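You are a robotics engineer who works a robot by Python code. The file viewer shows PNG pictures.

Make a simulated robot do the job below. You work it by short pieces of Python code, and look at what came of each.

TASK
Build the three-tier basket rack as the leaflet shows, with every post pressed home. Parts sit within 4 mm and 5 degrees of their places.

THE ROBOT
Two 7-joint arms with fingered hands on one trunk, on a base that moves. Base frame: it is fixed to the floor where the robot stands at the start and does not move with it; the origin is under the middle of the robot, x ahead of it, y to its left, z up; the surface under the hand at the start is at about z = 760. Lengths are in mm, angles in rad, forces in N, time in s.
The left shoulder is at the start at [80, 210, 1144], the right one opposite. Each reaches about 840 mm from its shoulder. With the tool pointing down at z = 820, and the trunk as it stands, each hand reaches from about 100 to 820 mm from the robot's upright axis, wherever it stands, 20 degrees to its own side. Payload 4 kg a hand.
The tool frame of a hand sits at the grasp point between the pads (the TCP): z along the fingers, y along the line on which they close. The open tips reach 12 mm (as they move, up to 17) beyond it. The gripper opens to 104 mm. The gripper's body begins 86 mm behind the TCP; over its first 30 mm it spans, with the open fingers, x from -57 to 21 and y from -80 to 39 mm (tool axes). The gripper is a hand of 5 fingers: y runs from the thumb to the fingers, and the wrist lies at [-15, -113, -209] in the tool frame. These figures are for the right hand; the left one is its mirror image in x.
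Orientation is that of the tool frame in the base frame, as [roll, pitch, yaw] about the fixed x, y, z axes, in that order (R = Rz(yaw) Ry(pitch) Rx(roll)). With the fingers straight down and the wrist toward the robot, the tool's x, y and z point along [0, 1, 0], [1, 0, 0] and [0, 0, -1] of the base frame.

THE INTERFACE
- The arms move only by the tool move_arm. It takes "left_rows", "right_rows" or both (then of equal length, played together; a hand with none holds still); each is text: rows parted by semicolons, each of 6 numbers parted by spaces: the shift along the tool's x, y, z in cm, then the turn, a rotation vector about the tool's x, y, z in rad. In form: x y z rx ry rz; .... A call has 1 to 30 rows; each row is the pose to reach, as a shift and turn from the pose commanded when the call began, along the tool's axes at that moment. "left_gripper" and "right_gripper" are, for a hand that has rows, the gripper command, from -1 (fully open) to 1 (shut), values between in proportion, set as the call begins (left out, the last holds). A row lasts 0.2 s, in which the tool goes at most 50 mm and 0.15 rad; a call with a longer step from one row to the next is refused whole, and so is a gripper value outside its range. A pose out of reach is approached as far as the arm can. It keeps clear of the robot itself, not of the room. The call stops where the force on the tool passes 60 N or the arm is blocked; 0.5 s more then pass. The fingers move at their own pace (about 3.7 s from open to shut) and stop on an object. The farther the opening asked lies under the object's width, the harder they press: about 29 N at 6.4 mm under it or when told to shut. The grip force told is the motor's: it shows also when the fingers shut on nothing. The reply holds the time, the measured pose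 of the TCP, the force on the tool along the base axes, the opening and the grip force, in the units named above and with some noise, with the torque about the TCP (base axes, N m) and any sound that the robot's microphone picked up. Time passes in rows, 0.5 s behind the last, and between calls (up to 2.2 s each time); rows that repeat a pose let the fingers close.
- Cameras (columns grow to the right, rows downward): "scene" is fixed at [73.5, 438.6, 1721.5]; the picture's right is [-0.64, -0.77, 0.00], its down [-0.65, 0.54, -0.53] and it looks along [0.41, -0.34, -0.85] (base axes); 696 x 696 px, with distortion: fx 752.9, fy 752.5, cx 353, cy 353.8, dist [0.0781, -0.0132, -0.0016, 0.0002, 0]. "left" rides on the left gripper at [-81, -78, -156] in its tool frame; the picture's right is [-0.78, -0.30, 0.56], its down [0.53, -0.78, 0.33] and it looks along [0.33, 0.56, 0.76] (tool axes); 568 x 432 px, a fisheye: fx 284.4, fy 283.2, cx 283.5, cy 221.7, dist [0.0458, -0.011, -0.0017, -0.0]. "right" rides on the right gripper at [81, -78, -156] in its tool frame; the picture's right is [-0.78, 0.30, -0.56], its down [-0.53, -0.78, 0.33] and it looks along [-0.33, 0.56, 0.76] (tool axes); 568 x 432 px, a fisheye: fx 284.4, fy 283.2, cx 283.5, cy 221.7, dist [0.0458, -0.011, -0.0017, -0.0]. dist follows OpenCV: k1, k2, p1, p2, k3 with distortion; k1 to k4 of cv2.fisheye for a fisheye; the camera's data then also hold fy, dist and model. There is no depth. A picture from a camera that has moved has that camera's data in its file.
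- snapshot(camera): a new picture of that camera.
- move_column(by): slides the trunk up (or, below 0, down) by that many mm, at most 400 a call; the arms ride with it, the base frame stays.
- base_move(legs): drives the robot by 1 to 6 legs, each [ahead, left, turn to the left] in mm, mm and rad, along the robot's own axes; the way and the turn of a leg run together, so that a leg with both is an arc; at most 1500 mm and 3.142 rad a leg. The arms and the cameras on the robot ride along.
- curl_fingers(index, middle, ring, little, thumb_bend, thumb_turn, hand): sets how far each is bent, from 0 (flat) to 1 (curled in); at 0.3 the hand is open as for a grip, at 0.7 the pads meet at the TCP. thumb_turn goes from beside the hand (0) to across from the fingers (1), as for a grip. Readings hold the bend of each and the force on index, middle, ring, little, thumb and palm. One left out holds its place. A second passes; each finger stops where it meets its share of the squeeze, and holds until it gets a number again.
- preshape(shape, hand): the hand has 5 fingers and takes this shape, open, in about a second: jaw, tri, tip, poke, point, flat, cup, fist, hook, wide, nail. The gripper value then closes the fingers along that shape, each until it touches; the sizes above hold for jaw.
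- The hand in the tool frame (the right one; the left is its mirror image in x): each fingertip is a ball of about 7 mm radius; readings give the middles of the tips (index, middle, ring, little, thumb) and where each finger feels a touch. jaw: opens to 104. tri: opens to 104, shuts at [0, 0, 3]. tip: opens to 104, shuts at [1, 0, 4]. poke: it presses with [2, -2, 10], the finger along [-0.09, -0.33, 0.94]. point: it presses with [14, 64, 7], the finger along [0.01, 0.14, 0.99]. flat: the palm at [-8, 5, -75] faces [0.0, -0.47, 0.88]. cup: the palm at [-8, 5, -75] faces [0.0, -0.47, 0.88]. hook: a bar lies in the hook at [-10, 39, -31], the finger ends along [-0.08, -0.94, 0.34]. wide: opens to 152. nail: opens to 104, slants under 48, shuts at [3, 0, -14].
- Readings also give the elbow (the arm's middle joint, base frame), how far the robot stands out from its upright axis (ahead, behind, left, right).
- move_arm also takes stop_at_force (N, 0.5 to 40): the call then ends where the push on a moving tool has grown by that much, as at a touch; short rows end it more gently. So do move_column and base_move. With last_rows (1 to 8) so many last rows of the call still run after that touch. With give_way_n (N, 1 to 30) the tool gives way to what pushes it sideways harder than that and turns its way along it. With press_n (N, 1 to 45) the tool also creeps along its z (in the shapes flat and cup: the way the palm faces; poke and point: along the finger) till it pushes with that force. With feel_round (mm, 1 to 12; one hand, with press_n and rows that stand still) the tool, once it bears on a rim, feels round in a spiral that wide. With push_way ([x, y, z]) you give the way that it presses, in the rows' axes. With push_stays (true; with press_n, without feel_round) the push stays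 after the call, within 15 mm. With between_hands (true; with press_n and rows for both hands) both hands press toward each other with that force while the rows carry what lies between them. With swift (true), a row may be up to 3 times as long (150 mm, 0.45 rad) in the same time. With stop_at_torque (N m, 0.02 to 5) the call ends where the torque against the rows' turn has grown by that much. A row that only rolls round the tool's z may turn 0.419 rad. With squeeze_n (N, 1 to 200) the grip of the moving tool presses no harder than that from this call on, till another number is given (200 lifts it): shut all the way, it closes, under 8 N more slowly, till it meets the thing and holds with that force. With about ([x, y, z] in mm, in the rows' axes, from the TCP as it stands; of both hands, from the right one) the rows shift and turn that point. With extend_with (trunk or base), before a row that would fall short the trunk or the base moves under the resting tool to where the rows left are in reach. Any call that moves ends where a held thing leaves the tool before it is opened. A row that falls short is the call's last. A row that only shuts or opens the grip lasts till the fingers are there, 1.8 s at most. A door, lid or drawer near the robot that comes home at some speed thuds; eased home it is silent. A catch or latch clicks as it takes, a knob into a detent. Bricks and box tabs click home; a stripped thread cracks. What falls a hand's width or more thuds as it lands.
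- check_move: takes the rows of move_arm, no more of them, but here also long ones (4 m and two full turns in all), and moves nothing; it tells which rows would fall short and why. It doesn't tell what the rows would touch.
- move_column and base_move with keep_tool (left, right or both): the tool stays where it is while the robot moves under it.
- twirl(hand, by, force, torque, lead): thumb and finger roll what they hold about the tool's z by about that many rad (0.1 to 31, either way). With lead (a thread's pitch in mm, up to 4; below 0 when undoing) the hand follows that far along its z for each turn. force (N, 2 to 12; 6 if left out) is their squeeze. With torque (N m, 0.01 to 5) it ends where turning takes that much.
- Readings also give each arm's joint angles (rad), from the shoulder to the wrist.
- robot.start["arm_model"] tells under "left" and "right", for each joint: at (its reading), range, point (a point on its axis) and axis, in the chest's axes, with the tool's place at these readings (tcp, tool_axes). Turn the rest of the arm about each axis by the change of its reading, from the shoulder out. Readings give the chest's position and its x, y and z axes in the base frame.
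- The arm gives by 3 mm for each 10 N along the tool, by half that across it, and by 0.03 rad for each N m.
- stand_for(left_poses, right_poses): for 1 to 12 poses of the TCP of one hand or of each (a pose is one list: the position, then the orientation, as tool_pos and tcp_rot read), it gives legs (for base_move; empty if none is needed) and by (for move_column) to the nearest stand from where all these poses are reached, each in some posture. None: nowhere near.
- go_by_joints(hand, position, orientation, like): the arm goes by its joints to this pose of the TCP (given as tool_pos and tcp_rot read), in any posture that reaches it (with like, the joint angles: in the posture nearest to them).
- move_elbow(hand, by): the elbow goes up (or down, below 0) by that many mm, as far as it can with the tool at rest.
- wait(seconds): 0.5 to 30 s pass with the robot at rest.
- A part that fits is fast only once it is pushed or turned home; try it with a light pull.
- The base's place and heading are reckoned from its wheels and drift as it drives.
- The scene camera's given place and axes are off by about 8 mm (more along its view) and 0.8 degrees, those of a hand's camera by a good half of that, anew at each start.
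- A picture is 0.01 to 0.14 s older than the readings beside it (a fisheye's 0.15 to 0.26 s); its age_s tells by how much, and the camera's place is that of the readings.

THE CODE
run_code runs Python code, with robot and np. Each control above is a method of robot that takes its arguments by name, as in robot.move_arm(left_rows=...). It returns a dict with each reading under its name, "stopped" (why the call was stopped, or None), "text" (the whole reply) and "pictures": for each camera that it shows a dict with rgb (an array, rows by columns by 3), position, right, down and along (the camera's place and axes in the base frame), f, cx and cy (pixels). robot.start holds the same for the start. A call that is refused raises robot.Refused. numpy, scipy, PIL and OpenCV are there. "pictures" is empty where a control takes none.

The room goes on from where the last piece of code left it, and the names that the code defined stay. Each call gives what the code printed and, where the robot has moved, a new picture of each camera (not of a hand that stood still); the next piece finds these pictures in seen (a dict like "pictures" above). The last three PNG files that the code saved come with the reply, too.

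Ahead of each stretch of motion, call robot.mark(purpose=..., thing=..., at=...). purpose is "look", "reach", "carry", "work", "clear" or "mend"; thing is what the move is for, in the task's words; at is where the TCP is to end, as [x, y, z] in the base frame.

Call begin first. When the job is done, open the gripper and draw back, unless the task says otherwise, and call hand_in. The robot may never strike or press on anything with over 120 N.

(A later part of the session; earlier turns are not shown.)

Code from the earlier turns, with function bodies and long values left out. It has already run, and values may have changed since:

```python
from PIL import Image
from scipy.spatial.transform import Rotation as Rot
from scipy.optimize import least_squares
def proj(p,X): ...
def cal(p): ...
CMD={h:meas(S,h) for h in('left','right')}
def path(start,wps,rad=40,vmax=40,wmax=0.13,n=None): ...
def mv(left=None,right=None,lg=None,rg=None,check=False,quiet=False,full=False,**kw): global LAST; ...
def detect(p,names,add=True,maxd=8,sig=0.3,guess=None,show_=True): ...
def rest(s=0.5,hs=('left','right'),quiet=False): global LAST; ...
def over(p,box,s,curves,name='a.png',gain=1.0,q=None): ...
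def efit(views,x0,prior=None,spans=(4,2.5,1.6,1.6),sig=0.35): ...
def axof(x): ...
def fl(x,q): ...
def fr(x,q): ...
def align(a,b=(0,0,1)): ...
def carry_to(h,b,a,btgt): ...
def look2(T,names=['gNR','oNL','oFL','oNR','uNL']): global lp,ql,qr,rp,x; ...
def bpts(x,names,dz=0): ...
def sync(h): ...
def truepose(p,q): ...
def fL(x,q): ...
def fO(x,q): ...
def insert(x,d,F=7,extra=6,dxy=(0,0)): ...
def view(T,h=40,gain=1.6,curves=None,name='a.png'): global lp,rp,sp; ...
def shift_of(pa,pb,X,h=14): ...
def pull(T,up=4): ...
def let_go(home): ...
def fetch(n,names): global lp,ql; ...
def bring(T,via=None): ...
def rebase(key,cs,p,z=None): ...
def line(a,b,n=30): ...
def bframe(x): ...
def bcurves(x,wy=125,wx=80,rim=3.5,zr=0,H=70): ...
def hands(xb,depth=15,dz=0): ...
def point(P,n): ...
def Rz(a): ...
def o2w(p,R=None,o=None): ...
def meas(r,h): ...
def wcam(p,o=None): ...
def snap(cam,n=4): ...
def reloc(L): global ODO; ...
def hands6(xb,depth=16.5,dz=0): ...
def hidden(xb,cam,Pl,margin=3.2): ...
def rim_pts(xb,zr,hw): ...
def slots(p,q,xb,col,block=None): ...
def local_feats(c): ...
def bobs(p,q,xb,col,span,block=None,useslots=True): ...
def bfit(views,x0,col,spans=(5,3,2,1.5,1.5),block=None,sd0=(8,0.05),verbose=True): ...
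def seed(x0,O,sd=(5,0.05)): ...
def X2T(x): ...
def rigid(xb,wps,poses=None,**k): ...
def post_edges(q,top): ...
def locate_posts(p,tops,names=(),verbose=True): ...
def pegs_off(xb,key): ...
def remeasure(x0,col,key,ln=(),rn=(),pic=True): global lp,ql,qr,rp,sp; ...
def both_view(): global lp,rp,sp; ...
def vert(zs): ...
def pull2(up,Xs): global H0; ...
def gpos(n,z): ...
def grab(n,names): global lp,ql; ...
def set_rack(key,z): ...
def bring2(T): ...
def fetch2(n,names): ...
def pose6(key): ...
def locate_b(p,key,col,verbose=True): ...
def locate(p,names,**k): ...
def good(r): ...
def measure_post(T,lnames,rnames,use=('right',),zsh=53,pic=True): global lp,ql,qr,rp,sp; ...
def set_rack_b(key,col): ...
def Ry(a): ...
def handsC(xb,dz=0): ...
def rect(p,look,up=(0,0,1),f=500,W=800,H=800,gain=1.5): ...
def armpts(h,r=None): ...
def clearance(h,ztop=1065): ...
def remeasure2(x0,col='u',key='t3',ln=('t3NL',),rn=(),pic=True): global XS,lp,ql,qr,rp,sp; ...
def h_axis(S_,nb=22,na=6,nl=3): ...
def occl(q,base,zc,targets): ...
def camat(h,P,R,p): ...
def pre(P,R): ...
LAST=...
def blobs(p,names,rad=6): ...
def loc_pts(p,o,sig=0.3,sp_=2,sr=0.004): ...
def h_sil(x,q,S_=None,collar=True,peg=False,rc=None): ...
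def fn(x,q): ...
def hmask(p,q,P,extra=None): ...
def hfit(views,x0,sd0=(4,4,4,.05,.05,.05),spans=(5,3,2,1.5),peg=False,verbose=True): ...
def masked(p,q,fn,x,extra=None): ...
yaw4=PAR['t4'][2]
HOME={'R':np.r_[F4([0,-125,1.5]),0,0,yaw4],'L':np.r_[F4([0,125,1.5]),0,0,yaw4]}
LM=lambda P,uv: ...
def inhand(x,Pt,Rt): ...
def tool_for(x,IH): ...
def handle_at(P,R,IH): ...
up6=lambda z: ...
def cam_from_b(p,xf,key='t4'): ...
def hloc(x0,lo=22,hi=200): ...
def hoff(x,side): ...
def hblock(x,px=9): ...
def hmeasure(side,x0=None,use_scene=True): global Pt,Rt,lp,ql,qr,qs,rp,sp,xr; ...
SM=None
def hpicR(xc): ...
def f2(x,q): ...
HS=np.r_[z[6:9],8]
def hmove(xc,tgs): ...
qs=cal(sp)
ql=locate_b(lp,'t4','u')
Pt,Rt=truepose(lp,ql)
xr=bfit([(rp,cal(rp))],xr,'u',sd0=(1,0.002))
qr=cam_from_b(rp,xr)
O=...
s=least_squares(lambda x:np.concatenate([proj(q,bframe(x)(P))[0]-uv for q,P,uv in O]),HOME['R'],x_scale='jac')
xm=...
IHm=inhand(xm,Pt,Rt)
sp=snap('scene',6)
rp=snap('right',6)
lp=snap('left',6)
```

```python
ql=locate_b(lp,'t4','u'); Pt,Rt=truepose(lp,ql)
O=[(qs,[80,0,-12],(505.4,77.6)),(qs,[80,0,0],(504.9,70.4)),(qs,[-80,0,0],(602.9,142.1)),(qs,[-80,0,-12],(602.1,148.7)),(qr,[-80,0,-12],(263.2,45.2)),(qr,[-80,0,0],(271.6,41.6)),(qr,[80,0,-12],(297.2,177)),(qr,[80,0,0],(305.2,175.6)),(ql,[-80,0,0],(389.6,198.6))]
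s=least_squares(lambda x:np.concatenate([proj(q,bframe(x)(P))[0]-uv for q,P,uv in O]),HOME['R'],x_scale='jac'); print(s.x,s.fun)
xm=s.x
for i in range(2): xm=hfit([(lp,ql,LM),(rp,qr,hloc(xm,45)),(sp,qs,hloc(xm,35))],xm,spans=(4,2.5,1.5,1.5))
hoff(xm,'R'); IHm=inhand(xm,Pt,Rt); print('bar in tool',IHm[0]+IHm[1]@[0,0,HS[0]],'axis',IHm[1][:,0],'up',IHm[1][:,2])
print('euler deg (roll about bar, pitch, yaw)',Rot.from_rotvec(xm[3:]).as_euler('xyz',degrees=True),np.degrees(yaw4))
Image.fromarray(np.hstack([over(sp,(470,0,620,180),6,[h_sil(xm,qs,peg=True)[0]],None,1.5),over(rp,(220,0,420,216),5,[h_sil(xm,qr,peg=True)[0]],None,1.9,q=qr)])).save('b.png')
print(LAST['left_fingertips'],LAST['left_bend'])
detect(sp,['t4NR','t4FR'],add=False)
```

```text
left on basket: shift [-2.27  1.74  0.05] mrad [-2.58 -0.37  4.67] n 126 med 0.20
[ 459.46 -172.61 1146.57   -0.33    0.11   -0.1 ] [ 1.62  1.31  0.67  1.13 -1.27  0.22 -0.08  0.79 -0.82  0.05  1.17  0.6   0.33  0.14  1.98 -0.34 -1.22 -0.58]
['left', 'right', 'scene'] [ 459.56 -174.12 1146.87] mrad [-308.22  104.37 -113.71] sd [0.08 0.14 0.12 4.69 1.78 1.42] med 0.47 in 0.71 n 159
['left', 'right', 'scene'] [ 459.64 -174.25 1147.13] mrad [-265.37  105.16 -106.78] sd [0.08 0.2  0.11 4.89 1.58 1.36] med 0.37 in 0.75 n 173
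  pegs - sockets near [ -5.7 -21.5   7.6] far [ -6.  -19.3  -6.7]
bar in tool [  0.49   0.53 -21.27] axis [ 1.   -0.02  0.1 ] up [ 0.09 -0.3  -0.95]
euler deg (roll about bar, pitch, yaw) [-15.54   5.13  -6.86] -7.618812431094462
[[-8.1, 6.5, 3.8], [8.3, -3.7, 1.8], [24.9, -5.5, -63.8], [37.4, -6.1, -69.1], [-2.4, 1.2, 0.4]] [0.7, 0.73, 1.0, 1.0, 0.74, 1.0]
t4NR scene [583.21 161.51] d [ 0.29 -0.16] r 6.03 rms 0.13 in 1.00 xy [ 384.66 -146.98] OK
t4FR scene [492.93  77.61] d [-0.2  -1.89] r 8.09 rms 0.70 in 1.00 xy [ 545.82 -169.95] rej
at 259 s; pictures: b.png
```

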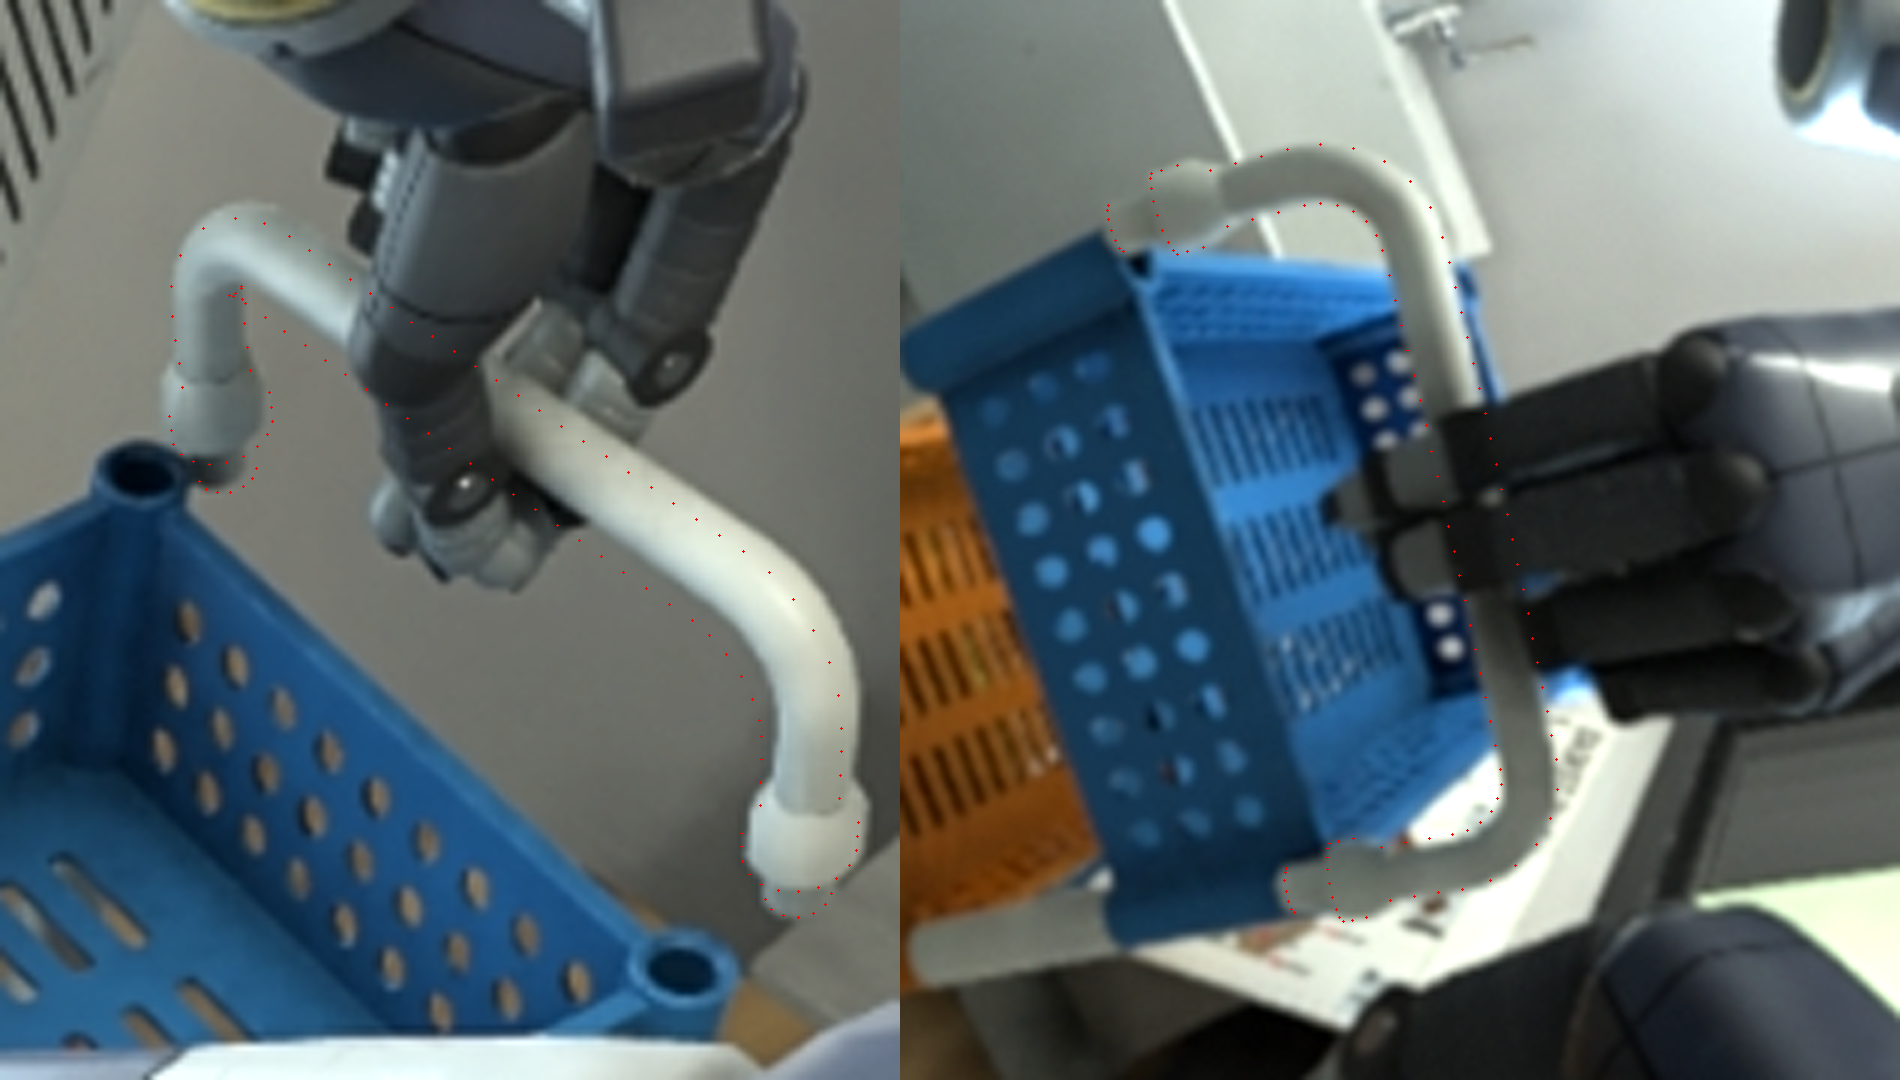

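```python
def hfit_multi(views,x0,n=14,s=(1.5,1.5,1.5,.05,.015,.015),seed_=0):
    rng=np.random.default_rng(seed_); V=[]
    for v in views:
        p,q=v[:2]; m=hmask(p,q,h_sil(x0,q)[0],v[2] if len(v)>2 else None)
        V.append((p,q,(lambda m:lambda x,q:tuple(a[m] for a in h_sil(x,q)))(m)))
    res=[]
    for i in range(n):
        xi=x0+(i>0)*rng.normal(size=6)*np.array(s)
        x,sd,st=efit(V,xi,prior=lambda x:(x-x0)/np.array([5,5,5,.15,.1,.1]),spans=(4,2.5,1.5,1.5)); res.append((st[1]*st[2],x,st))
    b=max(res,key=lambda t:t[0]); print([v[0]['cam'] for v in views],b[1][:3],'deg',Rot.from_rotvec(b[1][3:]).as_euler('xyz',degrees=True),'med %.2f in %.2f n %d'%b[2],sorted(int(t[0]) for t in res)[::-1][:6]); return b[1]
x0=s.x.copy(); x0[3]=-0.22
xm=hfit_multi([(lp,ql,LM),(rp,qr,hloc(x0,45)),(sp,qs,hloc(x0,35))],x0)
hoff(xm,'R'); IHm=inhand(xm,Pt,Rt); print('bar in tool',IHm[0]+IHm[1]@[0,0,HS[0]],'axis',IHm[1][:,0],'up',IHm[1][:,2])
Image.fromarray(np.hstack([over(sp,(470,0,620,180),6,[h_sil(xm,qs,peg=True)[0]],None,1.5),over(rp,(220,0,420,216),5,[h_sil(xm,qr,peg=True)[0]],None,1.9,q=qr)])).save('b.png')
Image.fromarray(over(lp,(150,150,450,380),4,[h_sil(xm,ql,peg=True)[0]],None,1.4,q=ql)).save('c.png')
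```

```text
['left', 'right', 'scene'] [ 459.97 -172.81 1147.33] deg [-9.6   5.08 -6.7 ] med 0.32 in 0.77 n 198 [152, 151, 150, 150, 150, 149]
  pegs - sockets near [ -5.2 -19.    7.4] far [ -5.5 -16.4  -6.7]
bar in tool [  0.76   4.03 -22.71] axis [ 1.   -0.02  0.1 ] up [ 0.09 -0.2  -0.97]
at 259 s; pictures: b.png, c.png
```

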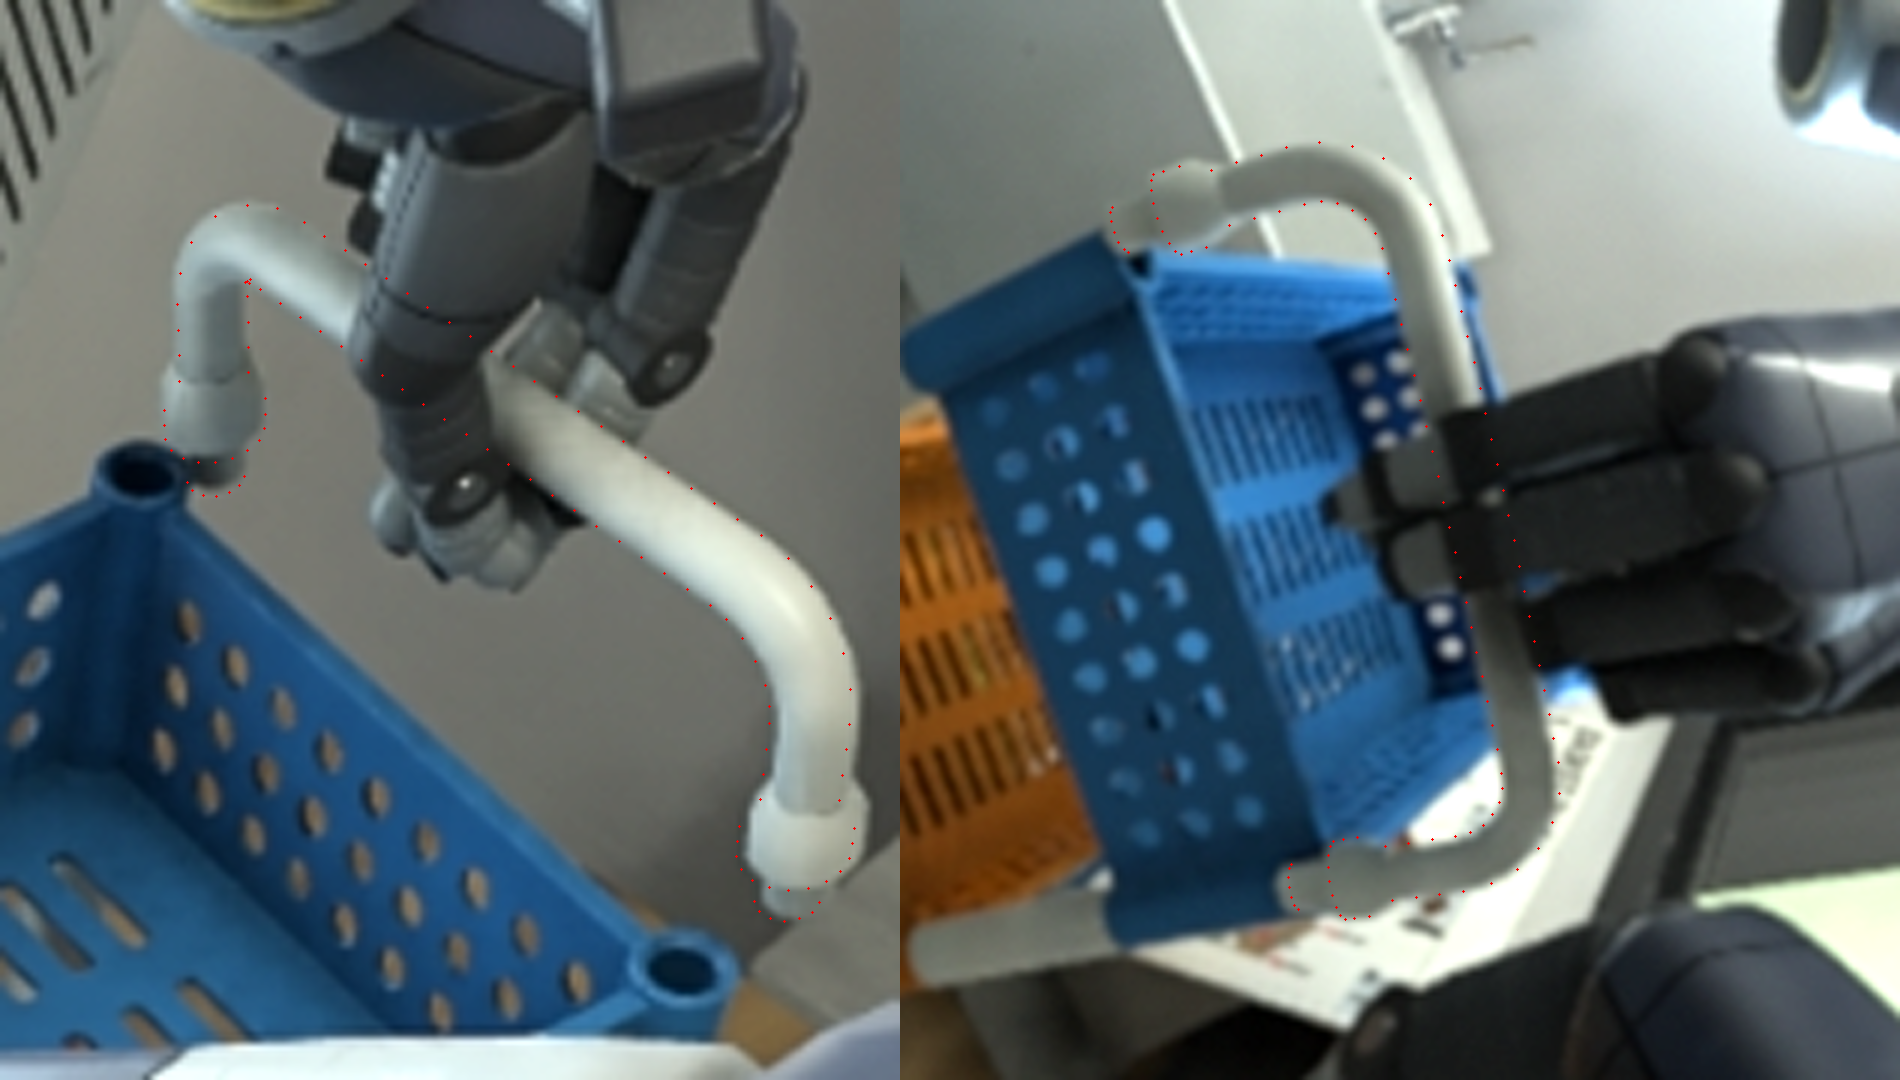

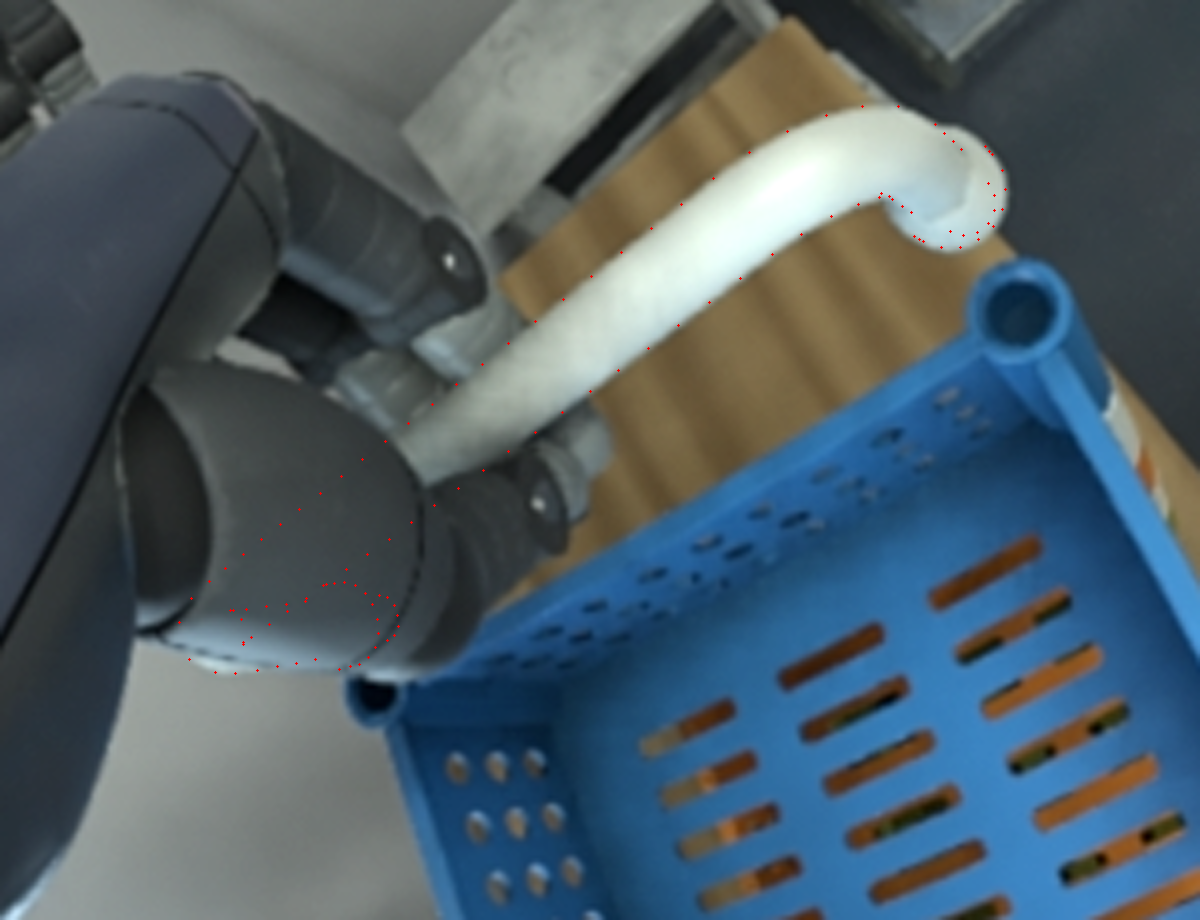

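```python
sync('left'); p0,R0=CMD['left']
robot.mark(purpose='mend',thing='handle',at=(p0+[0,0,24]).tolist())
r=mv(left=[(p0+[0,0,z],R0) for z in(2,6,11,16,21,24,24,24)],full=True)
IH=IHm
def hmeasure2(side,n=8,x0=None):
    global sp,rp,lp,ql,qr,qs,xr,Pt,Rt,IH
    sp=snap('scene',6); rp=snap('right',6); lp=snap('left',5); qs=cal(sp)
    ql=locate_b(lp,'t4','u'); Pt,Rt=truepose(lp,ql); x0=handle_at(Pt,Rt,IH) if x0 is None else x0; print('by the hand'); hoff(x0,side)
    xr=bfit([(rp,cal(rp))],xr,'u',block=hblock(x0),sd0=(1,0.002)); qr=cam_from_b(rp,xr)
    Vl,Vr,Vs=(lp,ql,LM),(rp,qr,hloc(x0,40)),(sp,qs,SM if SM else hloc(x0,35))
    x=hfit_multi([Vl,Vr,Vs],x0,n); hoff(x,side)
    x2=hfit([Vl,Vs],x,spans=(2.5,1.5,1.5)); hoff(x2,side)
    IH=inhand(x,Pt,Rt); print('bar in tool',IH[0]+IH[1]@[0,0,HS[0]],'axis',IH[1][:,0],'up',IH[1][:,2])
    return x,x2
xm,xm2=hmeasure2('R')
def hpicR(xm): Image.fromarray(np.hstack([over(sp,(470,0,620,180),6,[h_sil(xm,qs,peg=True)[0]],None,1.5),over(rp,(220,0,420,216),5,[h_sil(xm,qr,peg=True)[0]],None,1.9,q=qr)])).save('b.png')
hpicR(xm)
```

```text
t 261.0 stopped None
   left_mean force : [-0.02, 0.04, -0.39]
   left_touch : [[-10.1, 10.3, -20.7], [8.6, 10.0, -19.2], None, None, [-1.5, -1.5, -20.8]]
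   right_mean force : [-0.04, -0.18, 0.05]
   left joints allow a turn about the tool's z of : [1.396, -3.316]
left [ 464.36 -163.03 1197.1 ] err [-2.8  -0.78 -0.5 ] rot err mrad [0. 0. 0.] F [-0.1, 0.2, 0.1] M [-0.02, 0.0, -0.01] w 0.0 gf 22.4 [2.5, 2.1, 0.0, 0.1, 4.1, 0.0]
   tips [[-9.3, 4.6, 4.0], [10.4, -5.9, -1.1], [25.3, -4.4, -65.4], [37.0, -6.0, -70.8], [-1.8, 2.0, 0.0]] bend [0.7, 0.74, 1.0, 1.0, 0.76, 1.0] q [0.002, 1.155, -1.15, 1.274, 1.381, -1.302, -0.618] elbow [372.7, 212.3, 1329.5] chest [29.4, -24.7, 1459.0]
left on basket: shift [-1.71  0.53  0.53] mrad [-4.31  0.71  7.36] n 139 med 0.20
by the hand
  pegs - sockets near [ -7.3 -20.5  31.2] far [ -7.6 -18.1  17.2]
u ['right'] [ 479.7   -33.7  1132.81] mrad [  -1.21   -1.15 -127.09] sd [0.09 0.37 0.17 0.92 1.47 1.  ] n 163 med 0.27 in 0.85
['left', 'right', 'scene'] [ 461.2  -169.04 1168.28] deg [-10.68   3.19  -7.47] med 0.44 in 0.72 n 173 [124, 119, 118, 115, 113, 112]
  pegs - sockets near [ -3.7 -14.4  25.8] far [ -3.9 -14.   16.9]
['left', 'scene'] [ 461.4  -168.74 1169.09] mrad [-205.11   55.98 -120.93] sd [0.09 0.19 0.31 3.71 3.36 1.58] med 0.32 in 0.76 n 105
  pegs - sockets near [ -3.5 -14.8  25.6] far [ -3.5 -13.6  18.7]
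bar in tool [  1.82  -2.63 -19.51] axis [ 1.   -0.01  0.06] up [ 0.06 -0.22 -0.97]
at 261 s; pictures: scene, left, b.png
```

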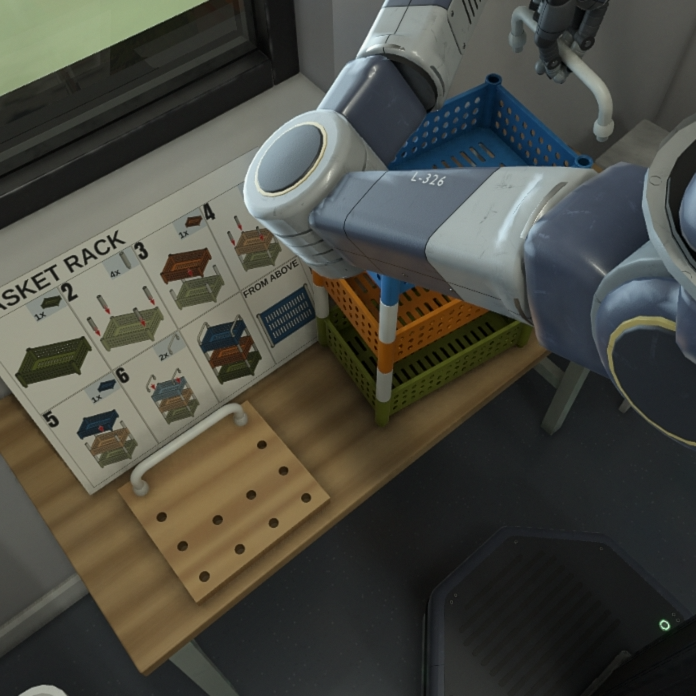

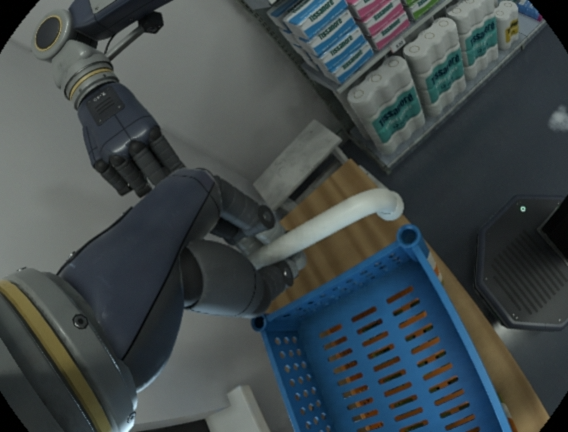

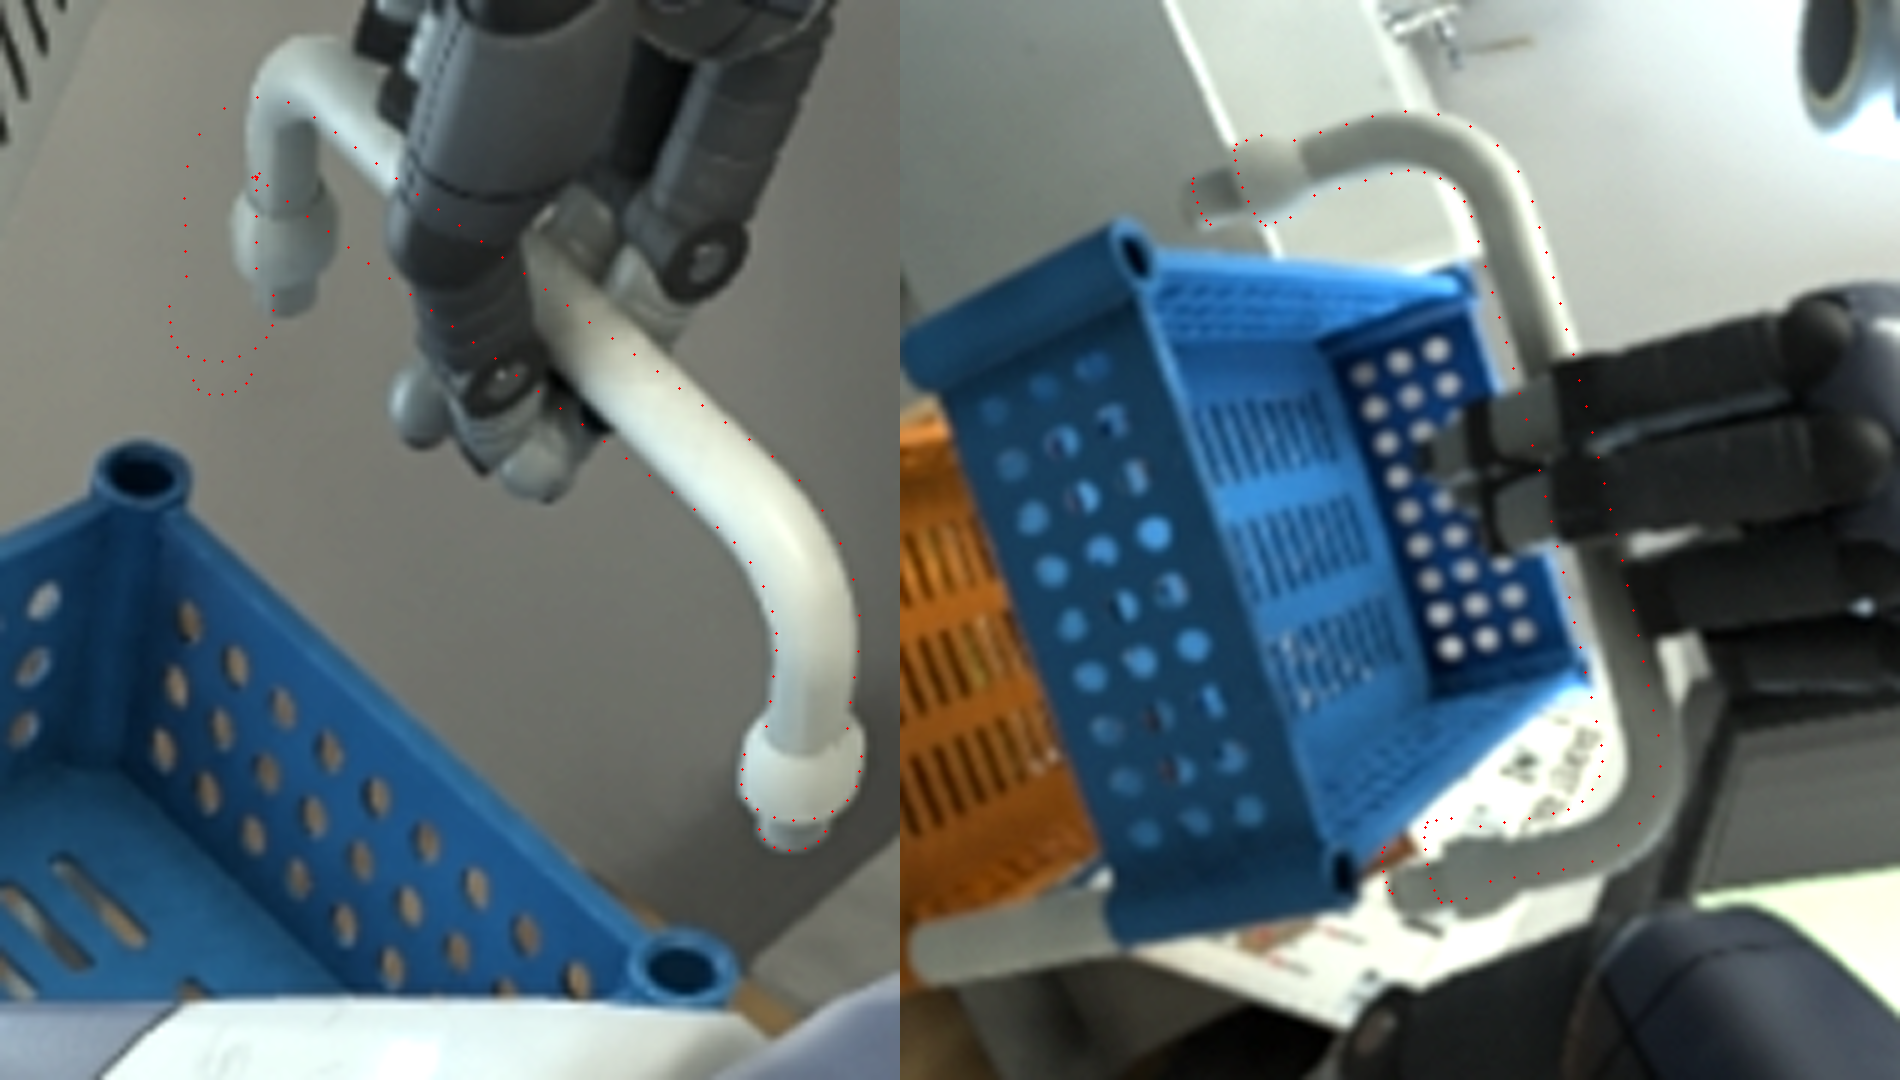

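```python
O=[(qs,[80,0,-12],(517.4,48.7)),(qs,[80,0,0],(516.7,41.6)),(qs,[-80,0,0],(602.1,130.4)),(qs,[-80,0,-12],(601.2,137.6)),(qr,[-80,0,-12],(278,40.2)),(qr,[-80,0,0],(287.6,36.6)),(qr,[80,0,-12],(319.2,178)),(qr,[80,0,0],(327.6,176.6)),(ql,[-80,0,0],(391,207))]
barw=Pt+Rt@[0,4.3,-22]
s=least_squares(lambda x:np.concatenate([proj(q,bframe(x)(P))[0]-uv for q,P,uv in O]+[(bframe(x)([0,0,HS[0]])-barw)/[3,1,1]]),HOME['R'],x_scale='jac'); print(s.x,s.fun)
xm,xm2=hmeasure2('R',x0=s.x); hpicR(xm)
Image.fromarray(over(lp,(150,150,450,380),4,[h_sil(xm,ql,peg=True)[0]],None,1.4,q=ql)).save('c.png')
```

```text
[ 460.54 -176.92 1171.35   -0.21    0.01   -0.22] [ 0.68  1.9   1.53  0.67  0.22 -0.06 -0.15  0.56 -0.07  1.23  0.47  1.   -0.26 -0.36  1.55 -1.26 -1.5   0.13  0.    0.38  0.68]
left on basket: shift [-1.6   0.7   0.66] mrad [-3.72  0.65  6.88] n 139 med 0.20
by the hand
  pegs - sockets near [ -2.7 -15.6  23.5] far [ -5.2 -29.4  25.3]
u ['right'] [ 479.76  -34.44 1133.01] mrad [  -2.69   -1.18 -125.67] sd [0.09 0.37 0.16 0.83 1.05 0.98] n 188 med 0.29 in 0.82
['left', 'right', 'scene'] [ 460.61 -176.33 1172.54] deg [-14.03  -0.74 -12.18] med 0.21 in 0.89 n 199 [178, 178, 178, 177, 175, 173]
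  pegs - sockets near [ -2.8 -16.   24.7] far [ -5.  -28.5  26.8]
['left', 'scene'] [ 460.5  -175.65 1173.48] mrad [-247.37    4.82 -208.75] sd [0.07 0.13 0.16 2.28 1.99 1.04] med 0.17 in 0.96 n 126
  pegs - sockets near [ -2.9 -15.8  25. ] far [ -4.9 -27.5  28.3]
bar in tool [ -0.14   1.79 -23.26] axis [ 1.    0.07 -0.01] up [ 0.01 -0.28 -0.96]
at 261 s; pictures: b.png, c.png
```

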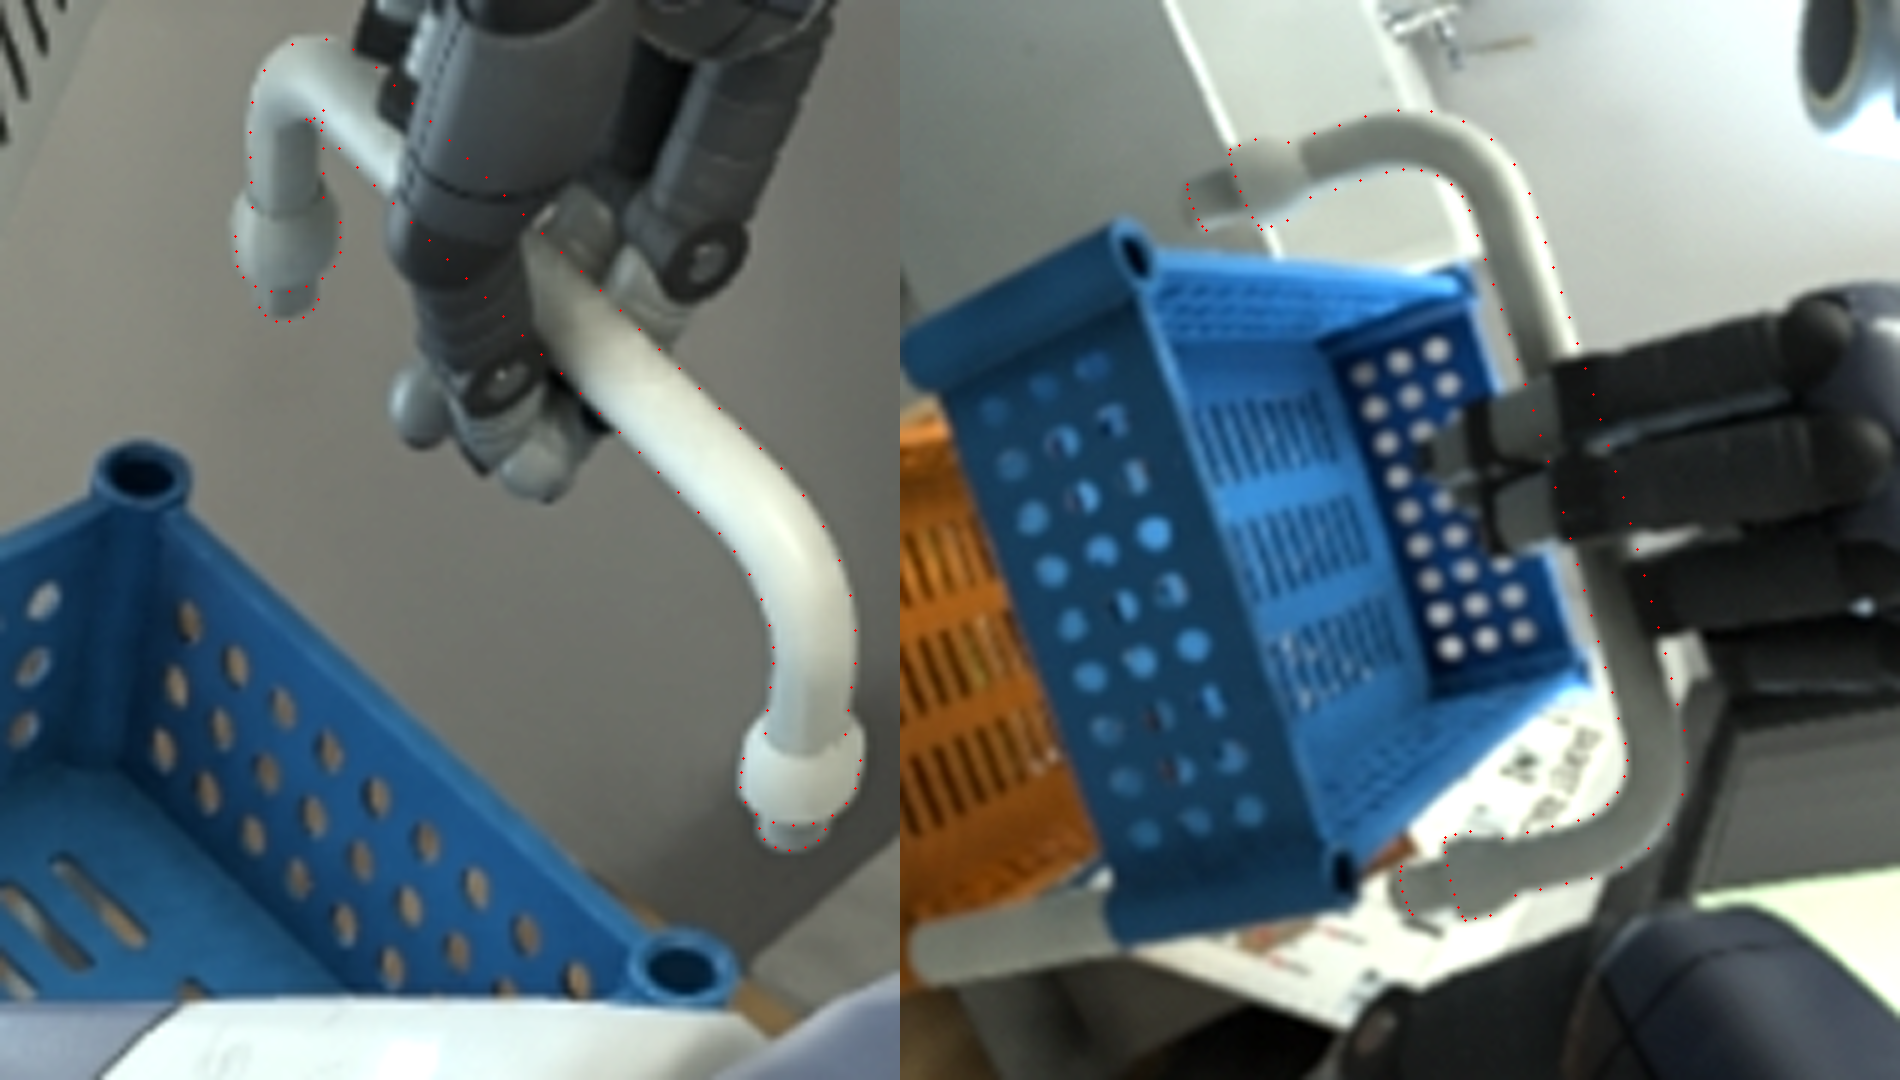

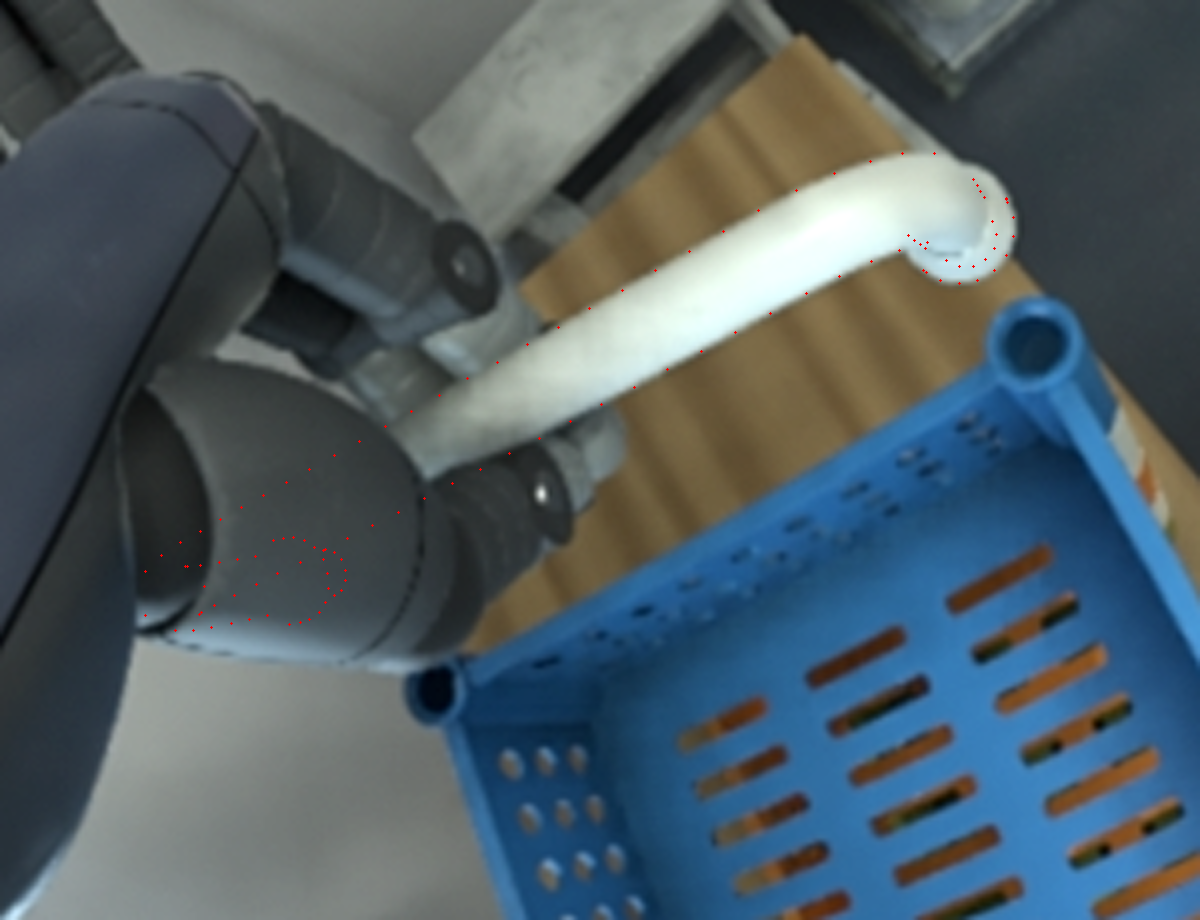

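```python
sync('left'); xc=(xm+xm2)/2; IH=inhand(xc,Pt,Rt)
a=hmove(xc,[HOME['R']+up6(21)])
Wl=path(CMD['left'],a,vmax=7,wmax=0.05)+a
c=mv(left=Wl,check=True)
if 'every row is in reach' in c['text']:
    robot.mark(purpose='mend',thing='handle',at=(a[0][0]-[0,0,21]).tolist())
    r=mv(left=Wl,full=True)
    xm,xm2=hmeasure2('R'); hpicR(xm)
```

```text
every row is in reach
left fingertips at the last pose, as now bent (base frame): [[459.0, -147.0, 1177.0], [479.0, -139.0, 1185.0], [492.0, -159.0, 1246.0], [504.0, -161.0, 1252.0], [466.0, -146.0, 1182.0]]
t 263.1 stopped None
   left_touch : [[-10.4, 10.1, -21.1], [9.5, 9.9, -19.8], None, None, [-2.5, -1.7, -22.9]]
   left joints allow a turn about the tool's z of : [1.047, -2.793]
left [ 468.45 -147.96 1183.1 ] err [2.06 2.12 0.78] rot err mrad [-2.14 -1.71  1.13] F [0.0, -0.7, -0.3] M [-0.02, -0.01, -0.01] w 0.0 gf 22.1 [3.1, 1.8, 0.0, 0.1, 4.4, 0.1]
   tips [[-8.0, 4.9, 4.3], [10.3, -6.4, -1.3], [25.3, -4.4, -65.4], [37.0, -6.0, -70.8], [-1.4, 3.3, -0.3]] bend [0.7, 0.75, 1.0, 1.0, 0.76, 1.0] q [-0.093, 1.239, -1.227, 1.201, 1.285, -1.41, -0.454] elbow [383.2, 189.5, 1352.3] chest [29.5, -24.7, 1459.0]
left on basket: shift [-1.26  1.3   0.32] mrad [-1.95 -0.76  3.43] n 150 med 0.23
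by the hand
  pegs - sockets near [2.4 2.2 8.8] far [2.5 2.7 9.1]
u ['right'] [ 479.74  -34.44 1133.24] mrad [  -2.12    0.22 -123.77] sd [0.12 0.33 0.21 1.56 1.41 1.32] n 99 med 0.21 in 0.89
['left', 'right', 'scene'] [ 470.42 -158.3  1155.54] deg [-0.88 -4.61 -7.  ] med 0.25 in 0.90 n 191 [172, 166, 165, 158, 144, 124]
  pegs - sockets near [ 7.5 -2.5  2. ] far [ 7.2 -0.7 14.8]
['left', 'scene'] [ 470.45 -158.68 1155.55] mrad [ -25.28  -65.64 -126.63] sd [0.08 0.12 0.15 2.78 2.29 1.18] med 0.18 in 0.91 n 114
  pegs - sockets near [ 7.3 -2.6  3. ] far [ 7.1 -1.4 13.7]
bar in tool [ -0.19   4.29 -23.72] axis [ 1.    0.04 -0.09] up [-0.07 -0.29 -0.95]
at 263 s; pictures: scene, left, b.png
```

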